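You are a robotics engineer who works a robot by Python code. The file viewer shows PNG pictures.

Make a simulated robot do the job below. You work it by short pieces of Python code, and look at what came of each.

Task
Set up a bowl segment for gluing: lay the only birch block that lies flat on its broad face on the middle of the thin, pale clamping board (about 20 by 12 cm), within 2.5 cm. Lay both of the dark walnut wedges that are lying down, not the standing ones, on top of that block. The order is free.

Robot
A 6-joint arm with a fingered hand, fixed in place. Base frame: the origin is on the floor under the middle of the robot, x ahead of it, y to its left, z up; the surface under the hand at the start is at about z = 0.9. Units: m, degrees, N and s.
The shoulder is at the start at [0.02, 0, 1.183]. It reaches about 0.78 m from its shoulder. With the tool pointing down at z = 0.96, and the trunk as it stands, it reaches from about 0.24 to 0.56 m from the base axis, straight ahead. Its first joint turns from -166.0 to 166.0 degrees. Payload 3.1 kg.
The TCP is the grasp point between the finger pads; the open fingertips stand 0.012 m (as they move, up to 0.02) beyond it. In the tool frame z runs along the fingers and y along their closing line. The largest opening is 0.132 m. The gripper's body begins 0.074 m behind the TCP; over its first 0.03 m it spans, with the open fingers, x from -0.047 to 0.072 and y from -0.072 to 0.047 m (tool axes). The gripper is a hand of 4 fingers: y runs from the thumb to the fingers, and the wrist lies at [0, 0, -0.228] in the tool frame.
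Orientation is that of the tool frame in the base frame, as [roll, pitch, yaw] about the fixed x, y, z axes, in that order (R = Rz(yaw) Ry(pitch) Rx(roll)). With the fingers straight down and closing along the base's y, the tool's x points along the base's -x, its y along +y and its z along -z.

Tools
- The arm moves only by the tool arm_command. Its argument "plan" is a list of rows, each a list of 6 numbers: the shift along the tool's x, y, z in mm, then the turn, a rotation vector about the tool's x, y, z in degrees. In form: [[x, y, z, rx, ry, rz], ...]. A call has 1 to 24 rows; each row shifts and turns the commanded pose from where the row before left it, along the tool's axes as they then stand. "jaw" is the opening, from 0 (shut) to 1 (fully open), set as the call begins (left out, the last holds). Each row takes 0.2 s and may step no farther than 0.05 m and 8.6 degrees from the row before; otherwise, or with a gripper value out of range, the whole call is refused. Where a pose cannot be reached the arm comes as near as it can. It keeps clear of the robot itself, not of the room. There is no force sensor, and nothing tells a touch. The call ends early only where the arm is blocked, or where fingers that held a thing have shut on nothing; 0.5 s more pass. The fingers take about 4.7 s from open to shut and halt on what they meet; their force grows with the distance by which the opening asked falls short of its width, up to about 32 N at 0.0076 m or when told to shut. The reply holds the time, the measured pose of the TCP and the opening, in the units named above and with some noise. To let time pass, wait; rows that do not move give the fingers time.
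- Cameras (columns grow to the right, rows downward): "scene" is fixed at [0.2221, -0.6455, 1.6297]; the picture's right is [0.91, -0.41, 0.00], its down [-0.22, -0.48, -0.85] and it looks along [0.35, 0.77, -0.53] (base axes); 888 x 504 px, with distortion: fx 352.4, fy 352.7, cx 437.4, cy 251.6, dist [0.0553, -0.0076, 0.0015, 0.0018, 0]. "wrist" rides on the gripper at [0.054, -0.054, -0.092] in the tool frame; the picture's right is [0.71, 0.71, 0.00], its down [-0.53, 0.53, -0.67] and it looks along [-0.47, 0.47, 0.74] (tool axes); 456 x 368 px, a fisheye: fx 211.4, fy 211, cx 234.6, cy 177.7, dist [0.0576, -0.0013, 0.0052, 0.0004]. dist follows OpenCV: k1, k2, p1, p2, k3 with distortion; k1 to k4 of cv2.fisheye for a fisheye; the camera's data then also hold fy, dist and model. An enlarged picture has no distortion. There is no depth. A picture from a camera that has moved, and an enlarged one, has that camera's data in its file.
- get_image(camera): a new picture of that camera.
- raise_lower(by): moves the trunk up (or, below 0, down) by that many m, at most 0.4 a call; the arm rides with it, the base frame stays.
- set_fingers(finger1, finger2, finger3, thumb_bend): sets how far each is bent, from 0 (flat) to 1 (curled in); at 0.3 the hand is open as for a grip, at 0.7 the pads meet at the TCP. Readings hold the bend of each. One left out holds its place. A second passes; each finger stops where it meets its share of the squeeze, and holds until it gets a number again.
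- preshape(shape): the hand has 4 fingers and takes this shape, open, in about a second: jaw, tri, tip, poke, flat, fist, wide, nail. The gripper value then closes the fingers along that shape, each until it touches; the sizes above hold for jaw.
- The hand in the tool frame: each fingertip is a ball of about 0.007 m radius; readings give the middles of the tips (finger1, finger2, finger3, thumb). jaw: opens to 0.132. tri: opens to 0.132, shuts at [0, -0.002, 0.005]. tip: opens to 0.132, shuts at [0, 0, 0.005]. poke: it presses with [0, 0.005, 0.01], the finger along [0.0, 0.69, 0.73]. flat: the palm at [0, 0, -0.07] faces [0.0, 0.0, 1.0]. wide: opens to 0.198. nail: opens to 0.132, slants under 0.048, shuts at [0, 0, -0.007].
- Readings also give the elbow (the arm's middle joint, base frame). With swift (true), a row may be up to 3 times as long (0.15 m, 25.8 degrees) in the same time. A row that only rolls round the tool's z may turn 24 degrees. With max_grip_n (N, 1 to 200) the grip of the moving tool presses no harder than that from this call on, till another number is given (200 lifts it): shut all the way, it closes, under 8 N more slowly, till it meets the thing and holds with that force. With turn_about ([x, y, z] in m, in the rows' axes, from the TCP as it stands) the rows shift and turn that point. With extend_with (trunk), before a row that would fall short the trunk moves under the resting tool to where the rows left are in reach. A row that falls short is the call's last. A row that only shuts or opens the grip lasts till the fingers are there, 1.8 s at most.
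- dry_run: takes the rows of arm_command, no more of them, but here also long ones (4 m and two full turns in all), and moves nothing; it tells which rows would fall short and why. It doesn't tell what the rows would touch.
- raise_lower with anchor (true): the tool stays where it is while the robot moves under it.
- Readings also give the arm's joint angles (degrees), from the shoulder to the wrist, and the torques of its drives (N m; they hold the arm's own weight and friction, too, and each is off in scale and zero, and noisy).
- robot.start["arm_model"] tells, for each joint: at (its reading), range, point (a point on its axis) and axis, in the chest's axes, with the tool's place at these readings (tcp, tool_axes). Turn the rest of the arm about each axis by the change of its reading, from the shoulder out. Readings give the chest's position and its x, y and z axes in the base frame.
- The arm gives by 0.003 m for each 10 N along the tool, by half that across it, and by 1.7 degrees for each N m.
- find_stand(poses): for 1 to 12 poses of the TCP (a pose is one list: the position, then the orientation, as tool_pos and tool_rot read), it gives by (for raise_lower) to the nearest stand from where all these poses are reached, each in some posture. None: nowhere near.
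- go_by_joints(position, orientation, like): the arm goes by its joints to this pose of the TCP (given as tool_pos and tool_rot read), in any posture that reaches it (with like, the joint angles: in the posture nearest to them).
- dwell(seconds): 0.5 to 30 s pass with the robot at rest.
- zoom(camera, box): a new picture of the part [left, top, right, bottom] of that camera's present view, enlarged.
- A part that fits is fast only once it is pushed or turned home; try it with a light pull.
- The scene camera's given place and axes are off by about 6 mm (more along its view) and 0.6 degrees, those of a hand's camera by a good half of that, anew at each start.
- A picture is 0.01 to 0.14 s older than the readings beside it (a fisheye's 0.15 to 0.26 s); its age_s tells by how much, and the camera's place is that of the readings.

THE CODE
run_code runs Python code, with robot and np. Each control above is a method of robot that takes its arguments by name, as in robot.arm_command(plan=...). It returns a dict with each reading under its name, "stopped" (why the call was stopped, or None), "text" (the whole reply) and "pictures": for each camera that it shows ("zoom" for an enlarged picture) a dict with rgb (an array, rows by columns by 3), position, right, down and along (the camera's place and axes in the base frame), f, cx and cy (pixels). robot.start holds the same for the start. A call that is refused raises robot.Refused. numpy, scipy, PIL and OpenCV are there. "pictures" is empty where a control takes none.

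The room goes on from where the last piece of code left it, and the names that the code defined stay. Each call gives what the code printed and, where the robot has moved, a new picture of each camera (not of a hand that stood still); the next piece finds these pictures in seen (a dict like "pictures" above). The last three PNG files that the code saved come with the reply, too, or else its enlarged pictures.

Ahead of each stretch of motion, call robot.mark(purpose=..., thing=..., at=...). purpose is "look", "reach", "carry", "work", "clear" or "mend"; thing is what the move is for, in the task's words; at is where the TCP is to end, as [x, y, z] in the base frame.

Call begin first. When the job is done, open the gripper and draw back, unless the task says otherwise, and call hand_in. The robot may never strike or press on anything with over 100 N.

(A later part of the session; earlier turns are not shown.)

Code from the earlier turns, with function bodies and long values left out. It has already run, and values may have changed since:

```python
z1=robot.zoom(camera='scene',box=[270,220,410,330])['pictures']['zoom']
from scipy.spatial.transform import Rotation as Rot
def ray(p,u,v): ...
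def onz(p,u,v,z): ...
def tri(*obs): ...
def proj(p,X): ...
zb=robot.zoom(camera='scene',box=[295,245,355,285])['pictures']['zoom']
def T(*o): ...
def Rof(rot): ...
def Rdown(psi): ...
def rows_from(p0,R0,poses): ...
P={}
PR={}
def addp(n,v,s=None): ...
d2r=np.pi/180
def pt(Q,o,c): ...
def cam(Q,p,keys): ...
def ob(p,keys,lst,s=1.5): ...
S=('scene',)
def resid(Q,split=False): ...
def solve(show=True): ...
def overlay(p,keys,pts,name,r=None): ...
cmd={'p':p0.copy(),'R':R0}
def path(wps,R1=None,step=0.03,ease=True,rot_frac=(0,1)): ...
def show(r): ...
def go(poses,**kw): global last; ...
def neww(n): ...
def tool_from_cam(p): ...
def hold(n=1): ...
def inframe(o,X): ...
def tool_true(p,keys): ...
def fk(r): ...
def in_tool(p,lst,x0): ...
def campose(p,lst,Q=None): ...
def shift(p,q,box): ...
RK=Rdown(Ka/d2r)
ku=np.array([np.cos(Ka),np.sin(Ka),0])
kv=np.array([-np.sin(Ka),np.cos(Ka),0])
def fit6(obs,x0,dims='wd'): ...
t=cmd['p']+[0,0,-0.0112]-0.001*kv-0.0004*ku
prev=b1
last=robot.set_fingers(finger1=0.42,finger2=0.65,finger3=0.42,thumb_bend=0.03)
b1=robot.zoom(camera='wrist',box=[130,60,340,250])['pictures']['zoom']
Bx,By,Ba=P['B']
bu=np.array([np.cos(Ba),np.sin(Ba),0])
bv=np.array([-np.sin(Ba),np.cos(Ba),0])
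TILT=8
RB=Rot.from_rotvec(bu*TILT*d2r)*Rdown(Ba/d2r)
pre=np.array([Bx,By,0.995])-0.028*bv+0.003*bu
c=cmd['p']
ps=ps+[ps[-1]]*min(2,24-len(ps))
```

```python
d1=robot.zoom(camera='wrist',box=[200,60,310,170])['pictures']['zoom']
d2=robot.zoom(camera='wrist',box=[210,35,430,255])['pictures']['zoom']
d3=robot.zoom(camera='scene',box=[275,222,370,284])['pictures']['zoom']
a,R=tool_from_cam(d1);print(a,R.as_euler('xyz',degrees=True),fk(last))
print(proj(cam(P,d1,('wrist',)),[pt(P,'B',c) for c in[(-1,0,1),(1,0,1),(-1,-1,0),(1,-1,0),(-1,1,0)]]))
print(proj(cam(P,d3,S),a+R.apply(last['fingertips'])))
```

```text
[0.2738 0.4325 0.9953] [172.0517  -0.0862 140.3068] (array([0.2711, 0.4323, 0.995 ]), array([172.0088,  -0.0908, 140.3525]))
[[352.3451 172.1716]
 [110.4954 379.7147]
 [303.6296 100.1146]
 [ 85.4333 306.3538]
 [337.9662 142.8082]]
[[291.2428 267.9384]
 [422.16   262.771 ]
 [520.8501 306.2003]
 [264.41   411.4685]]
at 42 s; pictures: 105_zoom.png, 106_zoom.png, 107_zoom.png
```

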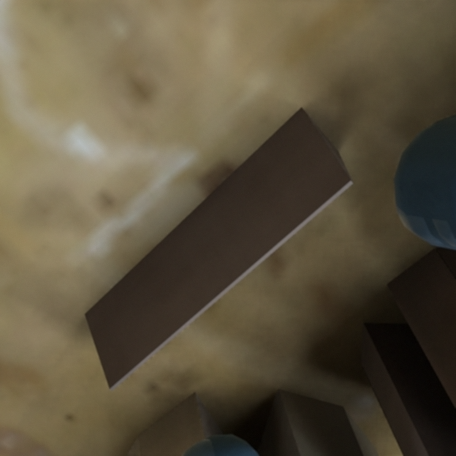

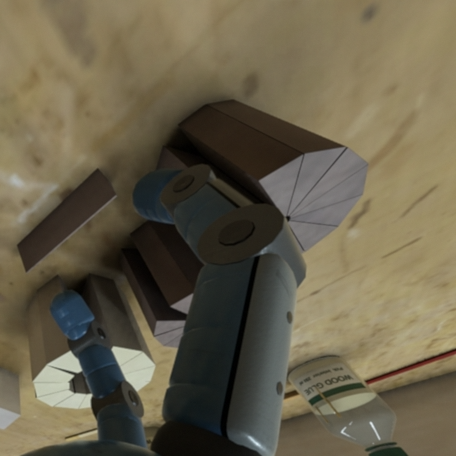

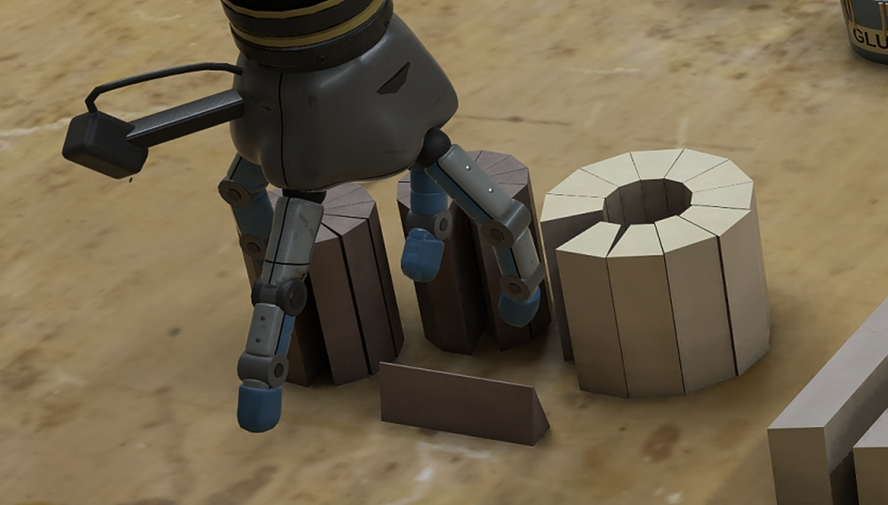

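```python
W5=neww('w5');PR['w5']=(np.zeros(6),np.array([.0012]*3+[.08*d2r]*3))
ob(d1,W5,[('B',(-1,0,1),(352,183)),('B',(1,0,1),(110.5,390)),('B',(-1,-1,0),(302,107)),('B',(1,-1,0),(85,314))],1.5)
solve(False);print({k:P[k] for k in('tz','wrist','B','w5','wd')},resid(P,True)[-1])
aT,RT=tool_true(d1,W5);print('tool',aT,RT.as_euler('xyz',degrees=True))
C1=T((cam(P,zb,S),202,39),(cam(P,d2,W5),289,218));print('cyl1',inframe('B',C1))
cs=cam(P,zb,S);cd=cam(P,d3,S)
zt=P['tz'][0]+P['wd'][0]
cyl1=[inframe('B',onz(cs,*uv,zt))[:2] for uv in [(94,60),(111,85),(157,93),(199,92),(257,75),(298,50),(310,22)]]
cyl2=[inframe('B',onz(cs,*uv,zt))[:2] for uv in [(343,22),(370,41),(416,45),(463,39),(512,25)]]
ring=[inframe('B',onz(cd,*uv,zt))[:2] for uv in [(545,193),(541,222),(556,249),(609,256),(663,254),(719,236)]]
print(np.array(cyl1),np.array(cyl2),np.array(ring))
# knuckles of finger3 in its own plane
def on_tool_y(c,u,v,y):
    o,d=ray(c,u,v);o=RT.inv().apply(o-aT);d=RT.inv().apply(d);return o+d*(y-o[1])/d[1]
print(on_tool_y(cd,497,236,-.009),on_tool_y(cd,514,288,-.008),on_tool_y(cd,519,307,0),on_tool_y(cd,435,147,0))
Bx,By,Ba=P['B'];bu=np.array([np.cos(Ba),np.sin(Ba),0]);bv=np.array([-np.sin(Ba),np.cos(Ba),0])
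obst=[(onz(cam(P,z1,S),*uv,zt),r) for uv,r in [((286,129),.031),((375,111),.031),((478,122),.051)]]
def handpts():
    out=[]
    for n,dv,ch in [('f1',(1,0),[(.035,-.072),(.060,-.032),(.061,-.006),(.0535,.005)]),('f3',(-1,0),[(.035,-.072),(.060,-.032),(.061,-.006),(.0535,.005)]),('f2',(0,1),[(.035,-.072),(.043,-.025),(.027,-.003),(.0145,.005)])]:
        for p,q in zip(ch,ch[1:]):
            for f in np.linspace(0,1,6):
                r,z=np.array(p)*(1-f)+np.array(q)*f;out.append((n,[dv[0]*r,dv[1]*r,z]))
    return out
def clear(p,R):
    res={}
    for n,x in handpts():
        X=p+R.apply(x)
        for o,r in obst:
            d=np.hypot(max(0,np.linalg.norm(X[:2]-o[:2])-r),max(0,X[2]-zt))-.010
            res[n]=min(res.get(n,1),round(float(d),4))
    return res
for tilt in (8,10,12):
    R=Rot.from_rotvec(bu*tilt*d2r)*Rdown(Ba/d2r)
    g=np.array([Bx,By,P['tz'][0]+.011])+.003*bu-R.apply([0,0,.006])
    print(tilt,g,clear(g,R),'thumb z',(g+R.apply([0,-.098,-.012]))[2],[clear(g-R.apply([0,0,s]),R) for s in(.02,.04)])
```

```text
{'tz': array([0.9011]), 'wrist': array([-0.0022,  0.0017,  0.0014,  0.003 , -0.002 , -0.0018]), 'B': array([ 0.2892,  0.4562, -0.6915]), 'w5': array([-0.0001, -0.0012,  0.0004,  0.0002, -0.0001,  0.0001]), 'wd': array([0.0742, 0.0143, 0.0261])} [-0.1072 -0.5981 -0.1518 -0.7822  0.3051  1.0372 -0.0979  0.1045]
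tool [0.2733 0.4325 0.994 ] [172.0578  -0.0949 140.2994]
[0.2457 0.5421 0.9736] [0. 0.]
cyl1 [-0.0883  0.0384  0.0725]
[[-0.1095  0.0178]
 [-0.0969  0.0072]
 [-0.082   0.0068]
 [-0.0709  0.0103]
 [-0.0603  0.0227]
 [-0.0566  0.0378]
 [-0.0618  0.0525]] [[-0.0526  0.055 ]
 [-0.0394  0.0475]
 [-0.0256  0.049 ]
 [-0.0144  0.0555]
 [-0.0048  0.0661]] [[0.0076 0.0785]
 [0.0184 0.0554]
 [0.0359 0.0368]
 [0.0608 0.0376]
 [0.0826 0.0451]
 [0.0994 0.0651]]
[-0.0602 -0.009  -0.0413] [-0.0602 -0.008  -0.0133] [-0.0537  0.      0.0047] [-0.0366  0.     -0.0754]
8 [0.291  0.4537 0.9181] {'f1': 0.006, 'f3': 0.0243, 'f2': 0.0087} thumb z 0.916298221180948 [{'f1': 0.0083, 'f3': 0.0271, 'f2': 0.0106}, {'f1': 0.0106, 'f3': 0.0299, 'f2': 0.0158}]
10 [0.2909 0.4535 0.918 ] {'f1': 0.0063, 'f3': 0.0243, 'f2': 0.0096} thumb z 0.9128213779805466 [{'f1': 0.0092, 'f3': 0.0278, 'f2': 0.012}, {'f1': 0.0121, 'f3': 0.0313, 'f2': 0.0178}]
12 [0.2907 0.4533 0.918 ] {'f1': 0.0067, 'f3': 0.0244, 'f2': 0.0105} thumb z 0.9093436709507542 [{'f1': 0.0101, 'f3': 0.0285, 'f2': 0.0134}, {'f1': 0.0136, 'f3': 0.0327, 'f2': 0.02}]
at 42 s; pictures: none, as the robot has not moved
```

```python
cmd['p']=aT.copy()
RB=Rot.from_rotvec(bu*TILT*d2r)*Rdown(Ba/d2r)
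g=np.array([Bx,By,P['tz'][0]+.0102])+.002*bu-RB.apply([0,0,.006])
robot.mark(purpose='reach',thing='second lying walnut wedge',at=[float(v) for v in g])
ps=path([g+[0,0,.055]-.003*bv+.001*bu,g+[0,0,.04]+.001*bu,g],RB,step=.014)
for q,R in ps: print(inframe('B',q),inframe('B',q+R.apply([0,.0145,.005])),clear(q,R))
go(ps+[ps[-1]]*2)
d1=robot.zoom(camera='wrist',box=[150,70,350,250])['pictures']['zoom']
d3=robot.zoom(camera='scene',box=[285,235,365,288])['pictures']['zoom']
print(tool_from_cam(d1)[0],fk(last))
```

```text
[ 0.0029 -0.025   0.0898] [ 0.0029 -0.0099  0.0869] {'f1': 0.0304, 'f3': 0.0495, 'f2': 0.0424}
[ 0.0029 -0.0171  0.0816] [ 0.003  -0.0021  0.0787] {'f1': 0.0219, 'f3': 0.0407, 'f2': 0.0331}
[ 0.0029 -0.0095  0.0708] [0.0029 0.0055 0.0678] {'f1': 0.0133, 'f3': 0.033, 'f2': 0.0232}
[ 0.0028 -0.0045  0.0585] [0.0028 0.0105 0.0555] {'f1': 0.0089, 'f3': 0.028, 'f2': 0.0153}
[ 0.0026 -0.002   0.0454] [0.0026 0.013  0.0425] {'f1': 0.0067, 'f3': 0.0255, 'f2': 0.0098}
[ 0.0024 -0.0011  0.0321] [0.0024 0.014  0.0292] {'f1': 0.0058, 'f3': 0.0246, 'f2': 0.0093}
[ 0.0021 -0.0009  0.0208] [0.0021 0.0142 0.0179] {'f1': 0.0055, 'f3': 0.0243, 'f2': 0.0094}
[ 0.002  -0.0008  0.0161] [0.002  0.0142 0.0132] {'f1': 0.0054, 'f3': 0.0243, 'f2': 0.0094}
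{'stopped': None, 't': 44.5, 'tool_pos': [0.2897, 0.4556, 0.9198], 'tool_rot': [172.1, -0.1, 140.4], 'width': 0.0979, 'shape': 'fingers', 'bend': [0.42, 0.65, 0.42, 0.07], 'fingertips': [[0.0532, -0.0002, 0.0052], [-0.0003, 0.0145, 0.0045], [-0.0537, -0.0001, 0.0061], [-0.0001, -0.098, -0.0121]], 'joint angles': [-59.9, 62.2, 0.0, 64.6, -1.7, 45.3, 10.6]}
cmd [0.2902 0.4543 0.9173] [172.       0.     140.3786]
[0.2899 0.4555 0.9191] (array([0.2879, 0.4548, 0.9192]), array([172.0292,  -0.0893, 140.4188]))
at 45 s; pictures: scene, wrist, 109_zoom.png, 110_zoom.png
```

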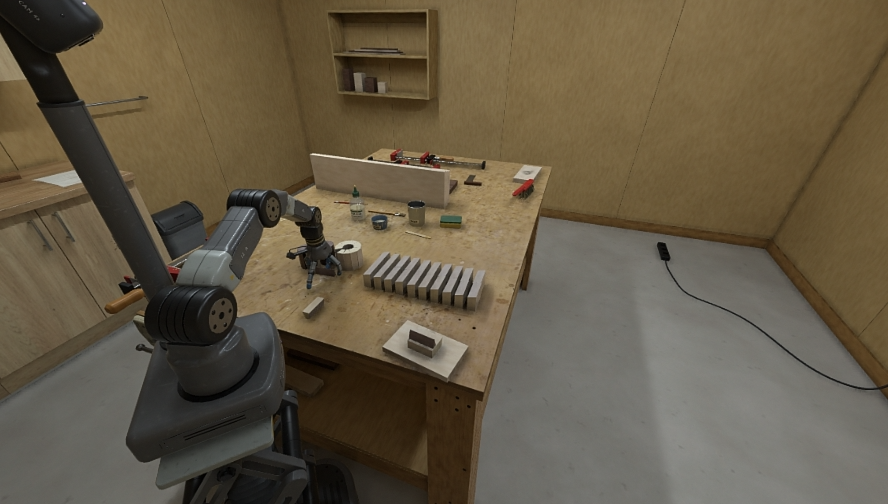

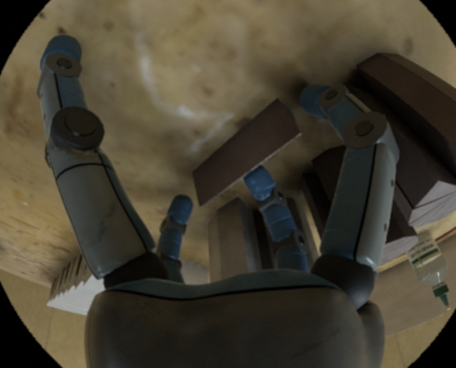

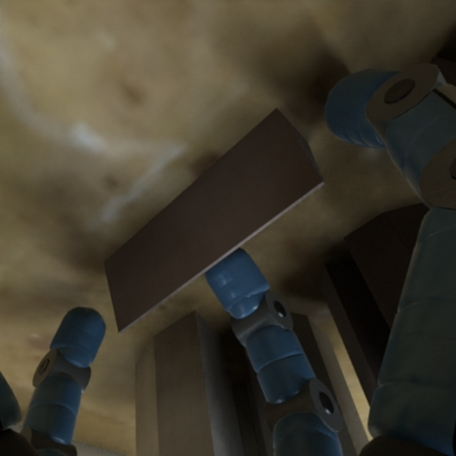

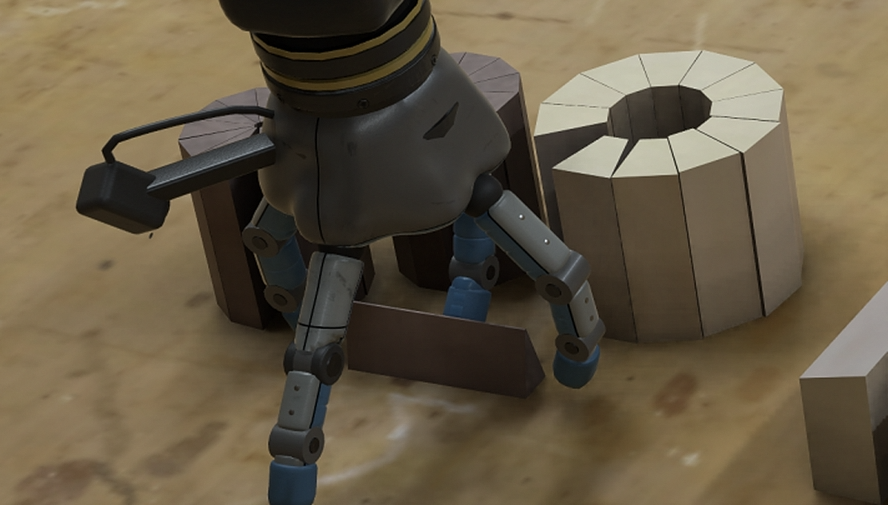

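```python
W6=neww('w6');PR['w6']=(np.zeros(6),np.array([.0015]*3+[.08*d2r]*3))
ob(d1,W6,[('B',(-1,0,1),(323.5,184)),('B',(1,0,1),(119,333)),('B',(-1,-1,0),(277.5,107)),('B',(1,-1,0),(104,262))],1.2)
solve(False);print({k:P[k] for k in('tz','wrist','B','w5','w6')},resid(P,True)[-1])
aT,RT=tool_true(d1,W6)
for f in last['fingertips']: print(inframe('B',aT+RT.apply(f)))
print('f3 by two cameras',inframe('B',T((cam(P,d1,W6),84,327),(cam(P,d3,S),574,368))))
overlay(d1,W6,list(aT+RT.apply(last['fingertips'][:3])),'o1.png',.007)
overlay(d3,S,list(aT+RT.apply(last['fingertips'])),'o2.png',.007)
```

```text
{'tz': array([0.9007]), 'wrist': array([-0.002 ,  0.0016,  0.0016,  0.0025, -0.0019, -0.0022]), 'B': array([ 0.2891,  0.4567, -0.6903]), 'w5': array([ 0.    , -0.0015,  0.0003,  0.0002, -0.    ,  0.0001]), 'w6': array([-0.0005,  0.0003,  0.0004, -0.0002, -0.0001, -0.    ])} [ 0.249  -0.9975 -0.0663 -0.1296 -0.0456  1.1659 -0.3407  0.2125]
[-0.0511  0.0002  0.0132]
[0.0024 0.0146 0.0158]
[0.0558 0.0002 0.0121]
[ 0.002  -0.0992  0.0168]
[0.3312 0.4203 0.9144] [0.0004 0.0004]
f3 by two cameras [ 0.0556 -0.0013  0.0137]
at 45 s; pictures: o1.png, o2.png
```

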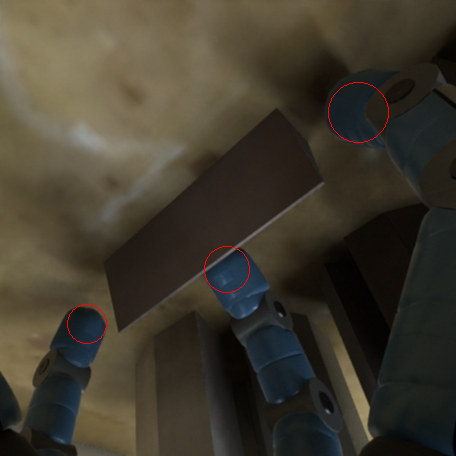

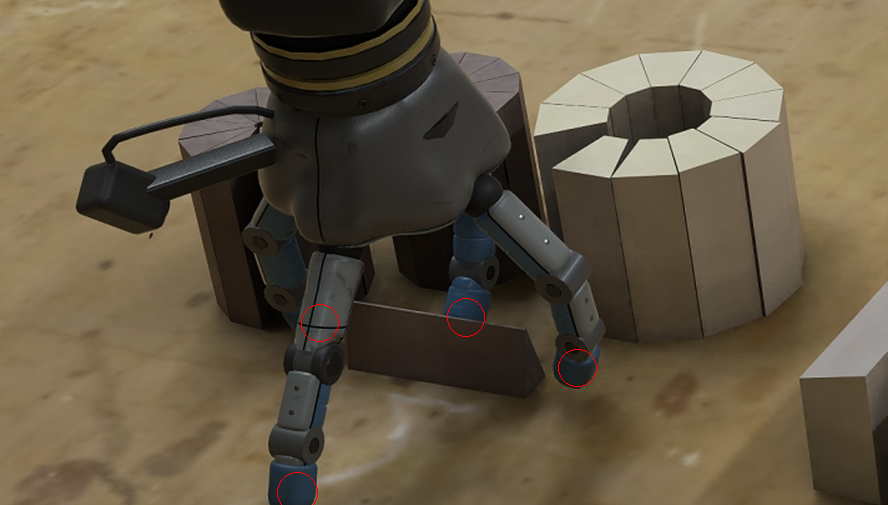

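```python
robot.mark(purpose='reach',thing='second lying walnut wedge, by its flat ends',at=[float(v) for v in cmd['p']])
last=robot.set_fingers(finger1=0.62,finger3=0.62);show(last)
prev=d1
d1=robot.zoom(camera='wrist',box=[150,70,350,250])['pictures']['zoom']
d3=robot.zoom(camera='scene',box=[285,235,365,288])['pictures']['zoom']
```

```text
{'stopped': None, 't': 45.5, 'tool_pos': [0.2901, 0.4557, 0.9196], 'tool_rot': [172.1, -0.1, 140.4], 'width': 0.0931, 'shape': 'fingers', 'bend': [0.48, 0.65, 0.48, 0.3], 'fingertips': [[0.0421, -0.0001, 0.0069], [-0.0003, 0.0145, 0.0045], [-0.0429, -0.0003, 0.0083], [0.0003, -0.0984, -0.011]], 'joint angles': [-59.8, 62.3, 0.0, 64.4, -1.7, 45.4, 10.6]}
at 46 s; pictures: scene, wrist, 113_zoom.png, 114_zoom.png
```

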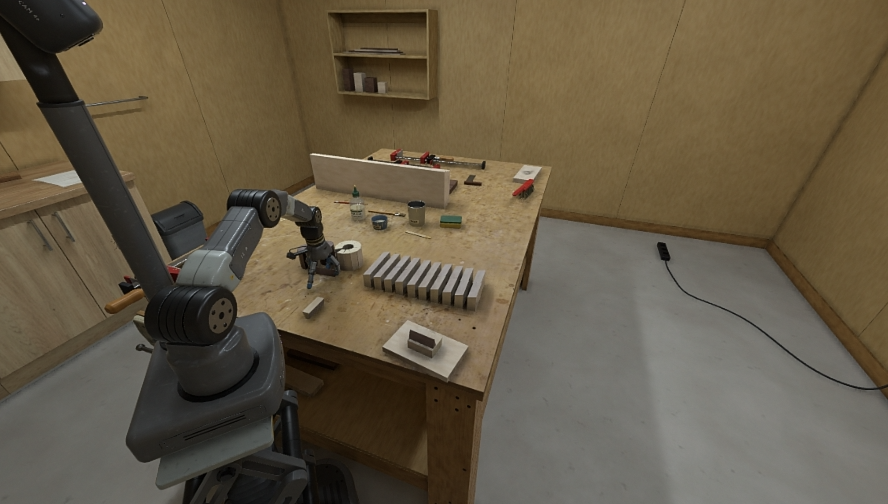

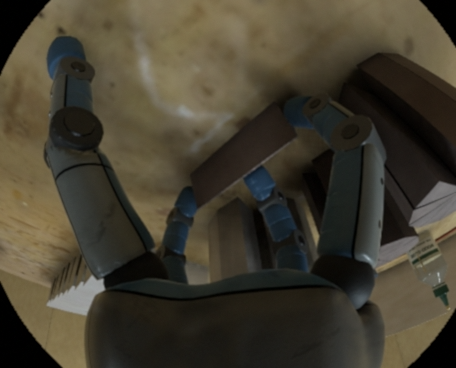

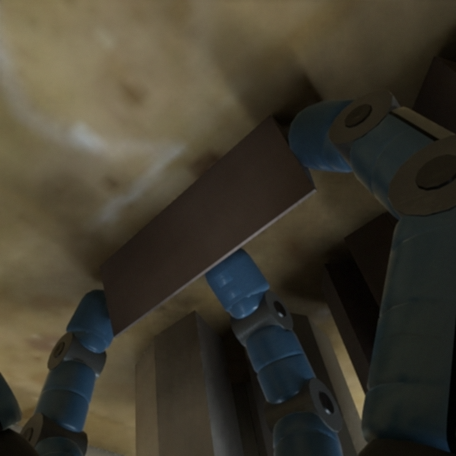

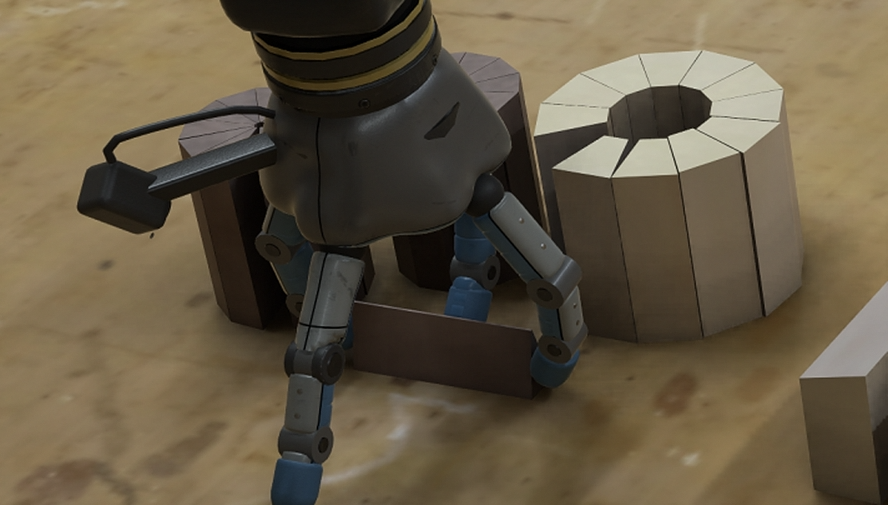

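```python
last=robot.dwell(seconds=0.6);show(last)
d1=robot.zoom(camera='wrist',box=[150,70,350,250])['pictures']['zoom']
d3=robot.zoom(camera='scene',box=[285,235,365,288])['pictures']['zoom']
```

```text
{'stopped': None, 't': 46.1, 'tool_pos': [0.2901, 0.4558, 0.9198], 'tool_rot': [172.1, -0.1, 140.4], 'width': 0.0934, 'shape': 'fingers', 'bend': [0.48, 0.65, 0.48, 0.3], 'fingertips': [[0.0421, -0.0001, 0.0069], [-0.0003, 0.0145, 0.0045], [-0.0416, 0.0009, 0.0066], [-0.0004, -0.0974, -0.012]], 'joint angles': [-59.8, 62.3, 0.0, 64.4, -1.7, 45.4, 10.6]}
at 46 s; pictures: scene, wrist, 117_zoom.png, 118_zoom.png
```

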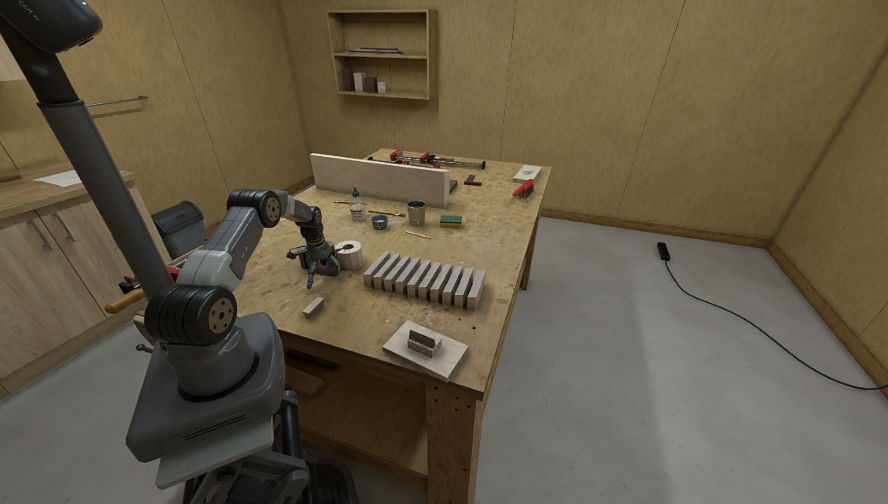

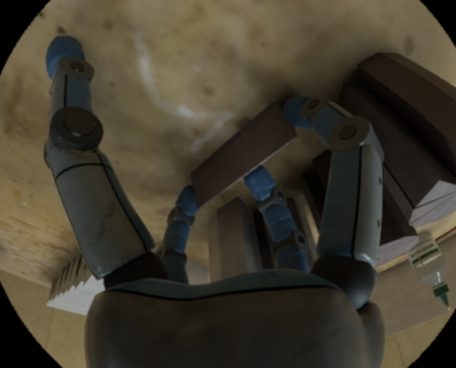

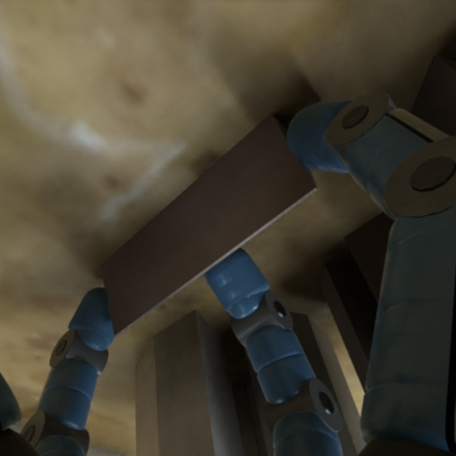

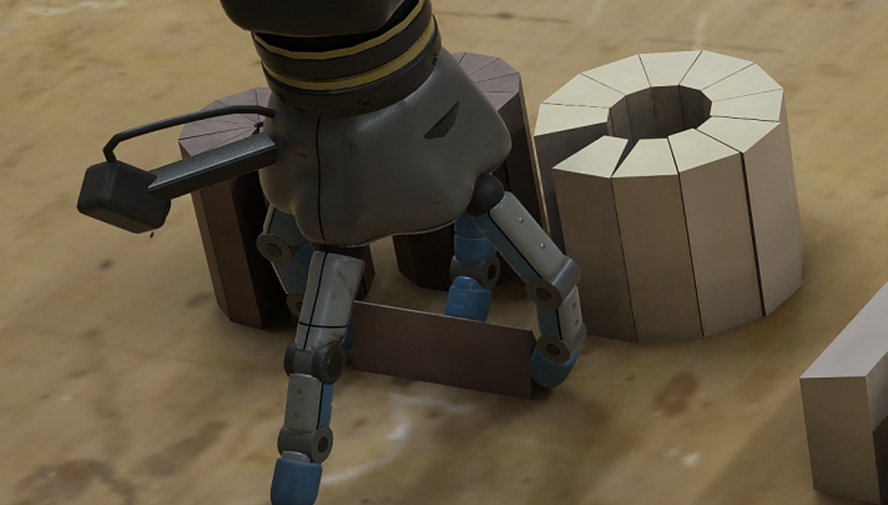

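```python
Kx,Ky,Ka=P['block2']
ku=np.array([np.cos(Ka),np.sin(Ka),0]);kv=np.array([-np.sin(Ka),np.cos(Ka),0])
RKB=Rot.from_rotvec(ku*TILT*d2r)*Rdown(Ka/d2r)
top=P['tz'][0]+P['boardd'][2]+P['blockd'][2]
tB=np.array([Kx,Ky,cmd['p'][2]+top-P['tz'][0]])+(0.013-0.0007)*kv
robot.mark(purpose='carry',thing='second walnut wedge onto the birch block',at=[float(v) for v in tB])
c=cmd['p'];up=np.array([0,0,.03])-.005*bv+.001*bu
go([(c+up*f,RB) for f in(.12,.35,.68,1)])
prev=d1
d1=robot.zoom(camera='wrist',box=[150,70,350,250])['pictures']['zoom']
d3=robot.zoom(camera='scene',box=[285,235,365,288])['pictures']['zoom']
d4=robot.zoom(camera='scene',box=[395,320,455,362])['pictures']['zoom']
```

```text
{'stopped': None, 't': 47.4, 'tool_pos': [0.2875, 0.4515, 0.9483], 'tool_rot': [172.1, -0.1, 140.4], 'width': 0.0935, 'shape': 'fingers', 'bend': [0.48, 0.65, 0.48, 0.3], 'fingertips': [[0.0421, -0.0001, 0.0069], [-0.0003, 0.0145, 0.0045], [-0.0416, 0.0009, 0.0066], [-0.0004, -0.0974, -0.012]], 'joint angles': [-59.8, 57.5, 0.0, 67.4, -1.6, 47.2, 10.4]}
cmd [0.2878 0.4498 0.9473] [172.       0.     140.3786]
at 47 s; pictures: scene, wrist, 121_zoom.png, 122_zoom.png, 123_zoom.png
```

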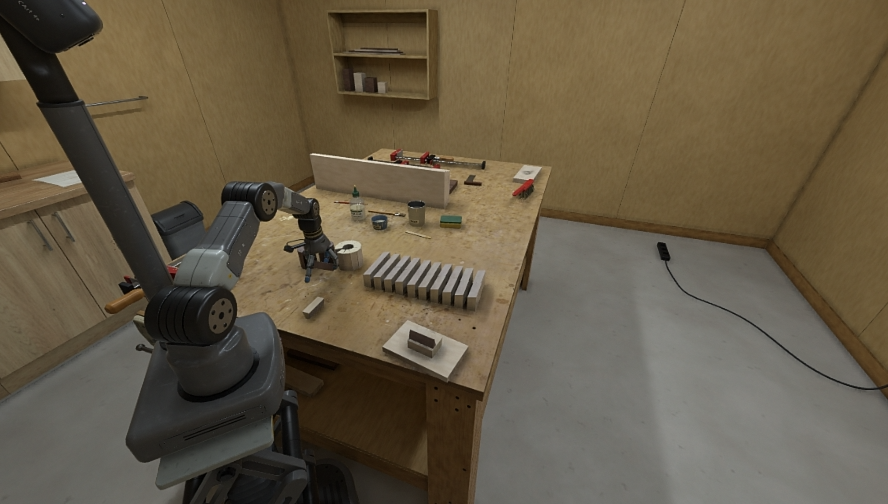

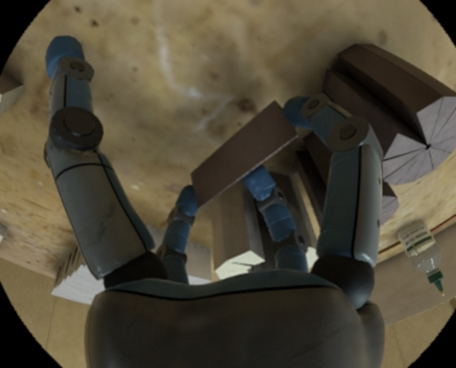

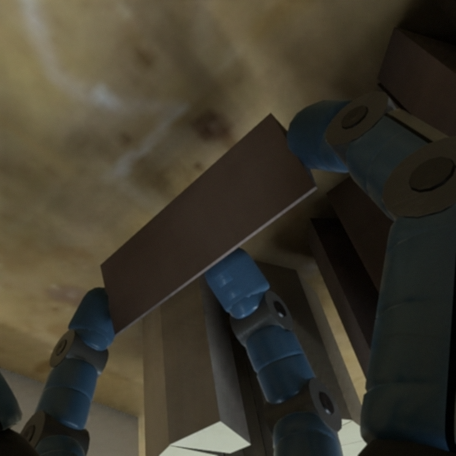

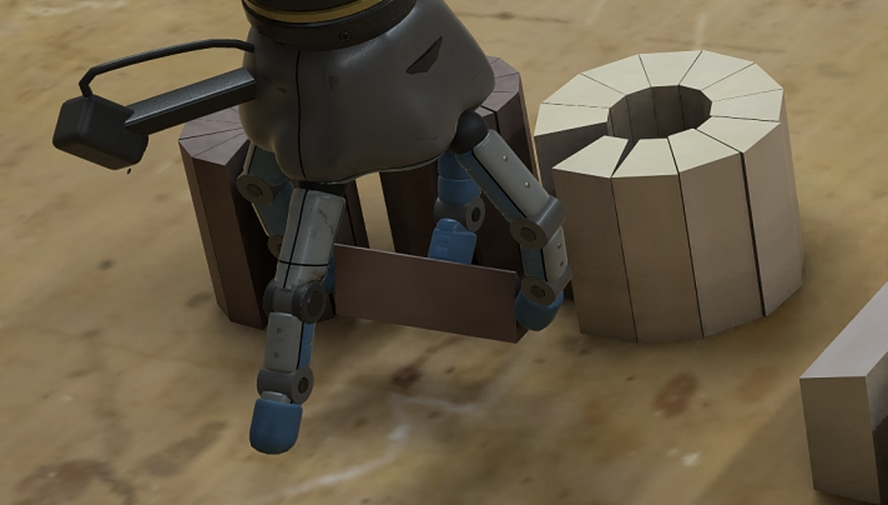

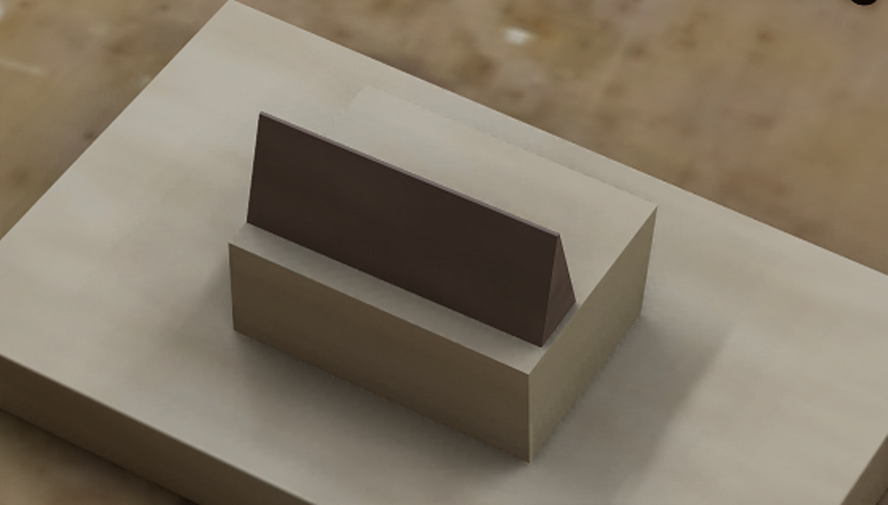

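```python
xA=fit6([(d4,S,[((-1,0,1),(261,112)),((1,0,1),(558,235)),((1,-1,0),(542,347)),((1,1,0),(576,302)),((-1,-1,0),(246,222))])],[.464,-.028,.945,0,0,-.94]);print(inframe('block2',xA[:3]))
in_tool(d1,[((-1,0,1),(316,188)),((1,0,1),(115.5,334)),((-1,-1,0),(271,113)),((1,-1,0),(100,265))],[.288,.45,.93,0,0,-.69])
c=cmd['p']
ps=path([c+[0,0,.03]-.006*bv,c+[0,0,.085]-.02*bv,[tB[0],tB[1],1.04],tB+[0,0,.03],tB+[0,0,0.011]],RKB,step=.036,rot_frac=(.2,.8))
print(len(ps))
for q,_ in ps: print(q)
ps=ps+[ps[-1]]*min(2,24-len(ps))
go(ps)
e1=robot.zoom(camera='wrist',box=[130,50,340,250])['pictures']['zoom']
e2=robot.zoom(camera='scene',box=[385,305,465,362])['pictures']['zoom']
print(tool_from_cam(e1)[0],fk(last))
```

```text
pose [ 0.4623 -0.0301  0.9471] [ -0.2109  -0.0775 -53.7059] res 0.9078367732442416
[ 0.0007 -0.0154  0.0464]
world [0.2889 0.4506 0.9283] [ -0.6131  -0.0299 -39.5486] tool [-0.     -0.0021  0.0187] res 0.6732109850299253
23
[0.2873 0.4492 0.9514]
[0.286  0.4476 0.9614]
[0.2837 0.4449 0.9772]
[0.2805 0.4409 0.9989]
[0.2842 0.4232 1.0171]
[0.2969 0.3922 1.0245]
[0.3107 0.3608 1.0286]
[0.3248 0.3294 1.0314]
[0.3392 0.298  1.0333]
[0.3536 0.2666 1.0347]
[0.3682 0.2352 1.0356]
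[0.3828 0.2039 1.0362]
[0.3974 0.1726 1.0366]
[0.4121 0.1413 1.0366]
[0.4267 0.1099 1.0362]
[0.4414 0.0786 1.0352]
[0.456  0.0473 1.0333]
[0.4704 0.0165 1.0296]
[ 0.4819 -0.0081  1.0223]
[ 0.4844 -0.0134  1.0026]
[ 0.4844 -0.0134  0.9863]
[ 0.4844 -0.0134  0.9761]
[ 0.4844 -0.0134  0.9719]
{'stopped': None, 't': 52.4, 'tool_pos': [0.4862, -0.0121, 0.9741], 'tool_rot': [172.0, 0.1, 126.1], 'width': 0.094, 'shape': 'fingers', 'bend': [0.48, 0.65, 0.48, 0.3], 'fingertips': [[0.0421, -0.0001, 0.0069], [-0.0003, 0.0145, 0.0045], [-0.0416, 0.0009, 0.0066], [-0.0004, -0.0974, -0.012]], 'joint angles': [4.2, 44.5, 0.0, 87.4, 7.8, 42.0, -45.9]}
cmd [ 0.4844 -0.0134  0.9719] [172.       0.     125.8198]
[ 0.487  -0.0135  0.9741] (array([ 0.4856, -0.0133,  0.974 ]), array([171.7889,   0.0804, 126.1673]))
at 52 s; pictures: scene, wrist, 126_zoom.png, 127_zoom.png
```

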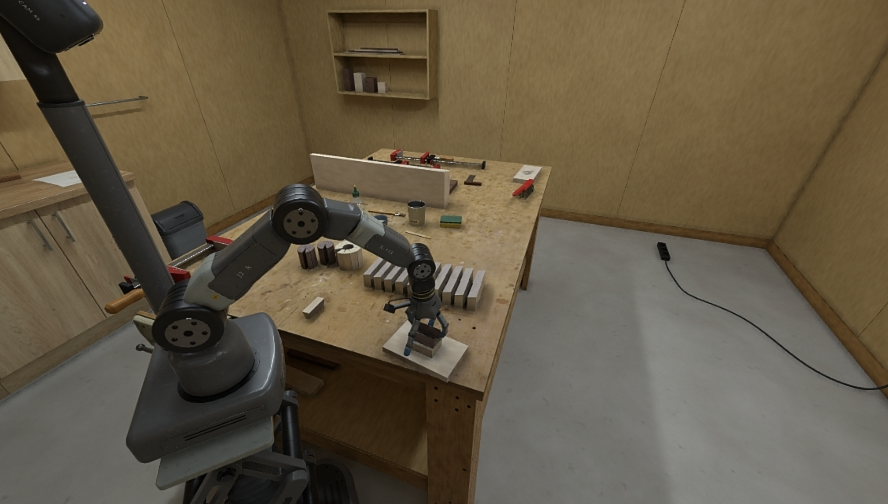

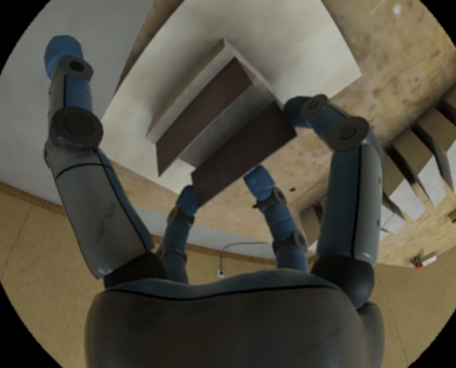

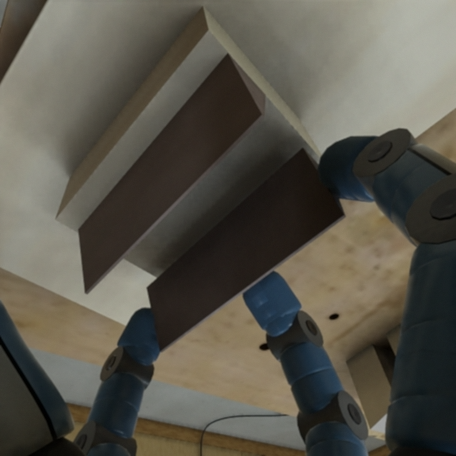

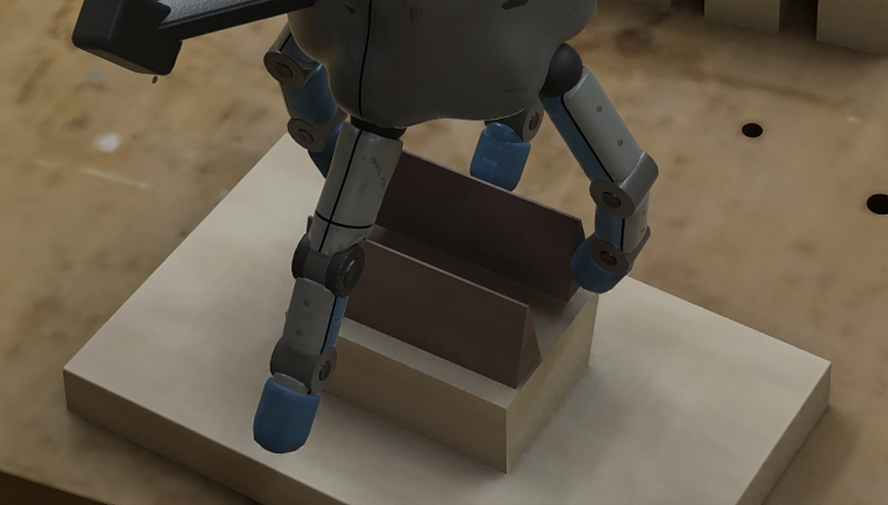

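```python
W7=neww('w7');PR['w7']=(np.zeros(6),np.array([.0015]*3+[.08*d2r]*3))
addp('A2',[.4623,-.0301,-.94])
ob(d4,S,[('A2',(-1,0,1),(261,112)),('A2',(1,0,1),(558,235)),('A2',(1,-1,0),(542,347)),('A2',(1,1,0),(576,302)),('A2',(-1,-1,0),(246,222))],2.5)
ob(e1,W7,[('block2',(-1,-1,1),(208,29)),('block2',(-1,-1,0),(203,5)),('block2',(1,-1,1),(56,219)),('A2',(-1,0,1),(263,114)),('A2',(1,0,1),(86,294)),('A2',(-1,-1,0),(228,53)),('A2',(1,-1,0),(78,231))],1.5)
solve(False);print(P['w7'],P['block2'],P['tz'],resid(P,True)[-1],inframe('block2',np.r_[P['A2'][:2],0]))
x=fit6([(e1,W7,[((-1,0,1),(345,215)),((1,0,1),(160,351)),((-1,-1,0),(303,147)),((1,-1,0),(146,288))]),(e2,S,[((1,0,1),(581,219)),((1,-1,0),(568,302))])],[.486,-.013,.955,0,0,-.94])
print(inframe('block2',x[:3]),P['boardd'][2]+P['blockd'][2],P['block2'][2]/d2r)
print(tool_true(e1,W7)[0])
```

```text
[ 0.0021 -0.0013  0.0014  0.0002  0.0001  0.0003] [ 0.4742 -0.0209 -0.9455] [0.9008] [ 0.4472  0.1872 -0.132  -0.018  -0.4382  0.1433 -0.1086  0.6684  0.0456
 -0.3148  0.0308 -0.2995  0.4747 -1.0455] [-0.0006 -0.0133 -0.9008]
pose [ 0.4878 -0.0113  0.9533] [ -0.6555  -0.6794 -54.2562] res 1.4517529710288386
[0.0002 0.0167 0.0525] 0.04395437215749129 -54.17548103893401
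[ 0.4874 -0.0113  0.9724]
at 52 s; pictures: none, as the robot has not moved
```

```python
c=cmd['p'];dl=-0.003*kv;dz=np.array([0,0,-0.0102]);t=c+dl+dz
robot.mark(purpose='carry',thing='second walnut wedge onto the birch block',at=[float(v) for v in t])
go([(c+dl*min(1,f*1.5)+dz*f,RKB) for f in (.35,.7,.9,1,1,1)])
prev=e1
e1=robot.zoom(camera='wrist',box=[130,50,340,250])['pictures']['zoom']
e2=robot.zoom(camera='scene',box=[385,305,465,362])['pictures']['zoom']
print(tool_from_cam(e1)[0],fk(last),last['joint torques'])
```

```text
{'stopped': None, 't': 53.7, 'tool_pos': [0.4831, -0.0144, 0.9629], 'tool_rot': [171.9, 0.0, 126.1], 'width': 0.0941, 'shape': 'fingers', 'bend': [0.48, 0.65, 0.48, 0.29], 'fingertips': [[0.0421, -0.0001, 0.0069], [-0.0003, 0.0145, 0.0045], [-0.0416, 0.0009, 0.0066], [0.0005, -0.099, -0.0126]], 'joint angles': [4.5, 45.1, 0.0, 88.6, 8.2, 40.2, -46.6]}
cmd [ 0.4819 -0.0151  0.9617] [172.       0.     125.8198]
[ 0.4832 -0.0145  0.963 ] (array([ 0.4822, -0.0151,  0.965 ]), array([171.7086,   0.0939, 126.1044])) [0.61, -7.76, 1.17, -3.57, -0.04, -0.17, -0.09]
at 54 s; pictures: scene, wrist, 130_zoom.png, 131_zoom.png
```

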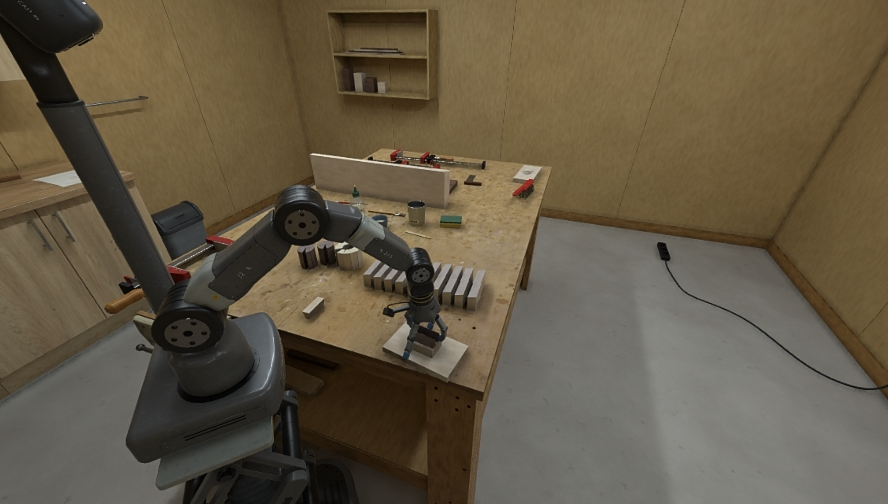

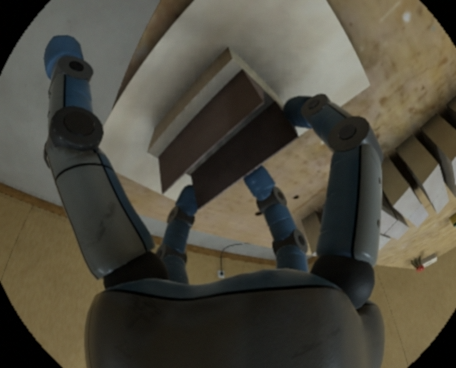

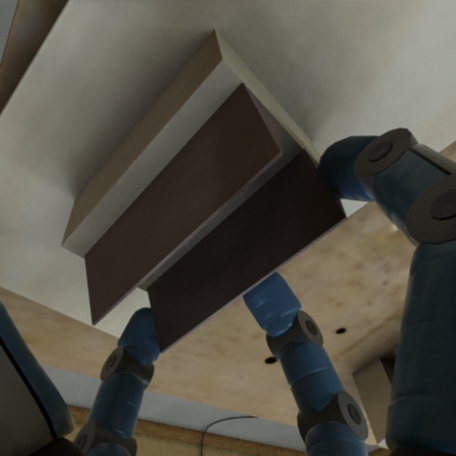

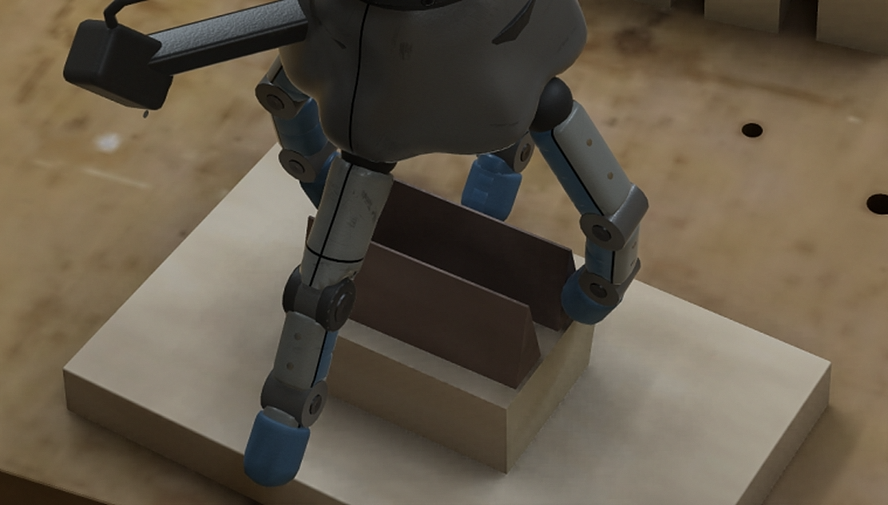

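```python
out=cmd['p']+[0,0,.125]-0.035*kv
robot.mark(purpose='clear',thing='both walnut wedges on the birch block',at=[float(v) for v in out])
last=robot.preshape(shape='jaw');show(last)
ft=np.array(last['fingertips'])
assert np.linalg.norm(ft[:,:2],axis=1).min()>0.055
c=cmd['p']
go(path([c+[0,0,.05],c+[0,0,.09],out],Rdown(Ka/d2r),step=.028,rot_frac=(.3,1)),jaw=1)
f1=robot.zoom(camera='scene',box=[395,320,455,362])['pictures']['zoom']
f2=robot.zoom(camera='wrist',box=[140,20,340,220])['pictures']['zoom']
f3=robot.zoom(camera='scene',box=[270,220,410,330])['pictures']['zoom']
```

```text
{'stopped': None, 't': 54.6, 'tool_pos': [0.482, -0.0131, 0.962], 'tool_rot': [172.0, 0.1, 126.1], 'width': 0.1284, 'shape': 'jaw', 'bend': [0.31, 0.32, 0.31, 0.32], 'fingertips': [[0.0715, 0.0001, 0.006], [0.0002, 0.0693, 0.0059], [-0.0705, 0.0001, 0.0068], [0.0001, -0.0733, 0.005]], 'joint angles': [4.5, 45.2, 0.0, 88.9, 8.2, 39.9, -46.6]}
{'stopped': None, 't': 56.5, 'tool_pos': [0.4551, -0.0337, 1.0879], 'tool_rot': [-179.9, 0.0, 126.1], 'width': 0.1311, 'shape': 'jaw', 'bend': [0.3, 0.3, 0.3, 0.31], 'fingertips': [[0.0725, -0.0002, 0.0066], [0.0001, 0.0733, 0.0055], [-0.0715, -0.0003, 0.0049], [0.0, -0.0723, 0.0051]], 'joint angles': [4.6, 32.1, 0.0, 82.3, 0.0, 65.6, -40.7]}
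cmd [ 0.4535 -0.0356  1.0867] [180.       0.     125.8198]
at 57 s; pictures: scene, wrist, 135_zoom.png, 136_zoom.png, 137_zoom.png
```

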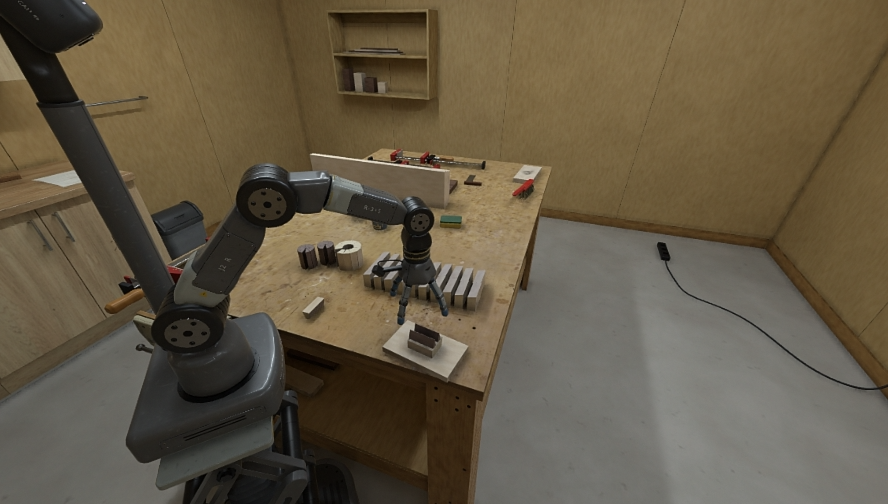

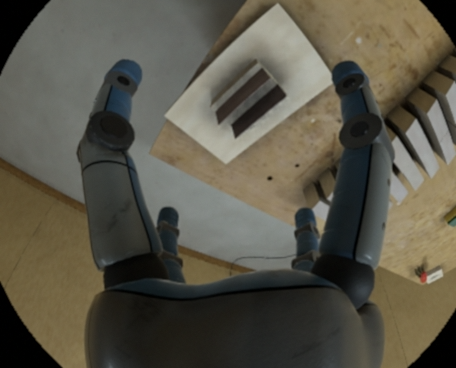

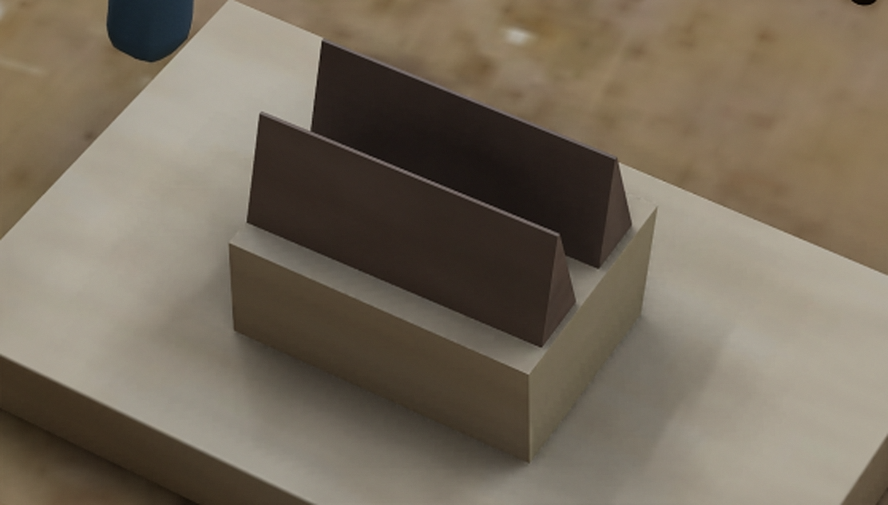

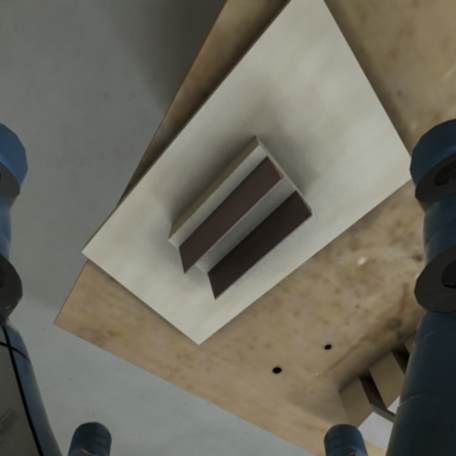

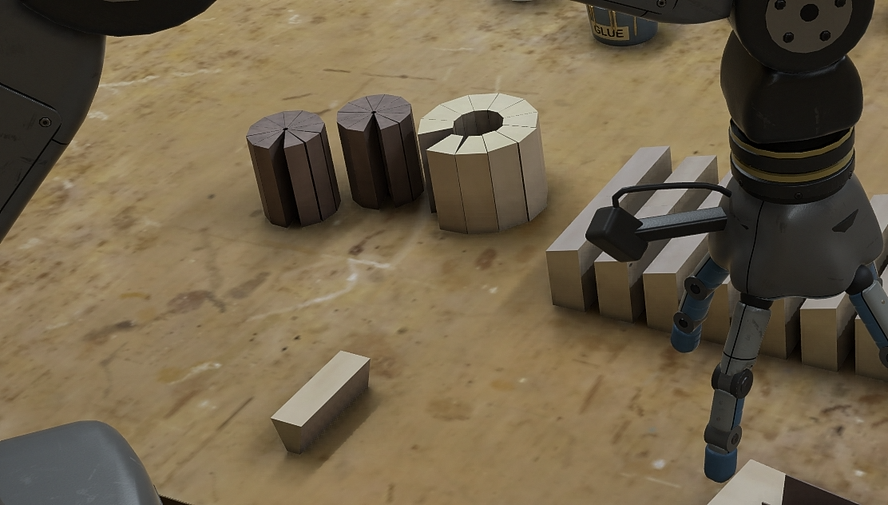

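```python
print('block centre from board centre (m):',np.linalg.norm(P['block2'][:2]-P['board'][:2]))
c=cam(P,f1,S);top=P['tz'][0]+P['boardd'][2]+P['blockd'][2]
for n,uvs in (('A',[(246,222),(542,347),(576,302)]),('B',[(599,268),(632,226)])):
    print(n,[inframe('block2',onz(c,*uv,top))[:2] for uv in uvs])
print('block half sizes',P['blockd'][:2]/2)
```

```text
block centre from board centre (m): 0.0017357889374138465
A [array([-0.038 , -0.0209]), array([ 0.0365, -0.0201]), array([ 0.0365, -0.0055])]
B [array([0.0359, 0.0055]), array([0.0361, 0.0198])]
block half sizes [0.0378 0.028 ]
at 57 s; pictures: none, as the robot has not moved
```

Request:
hand_in()

```text
Handed in.
```

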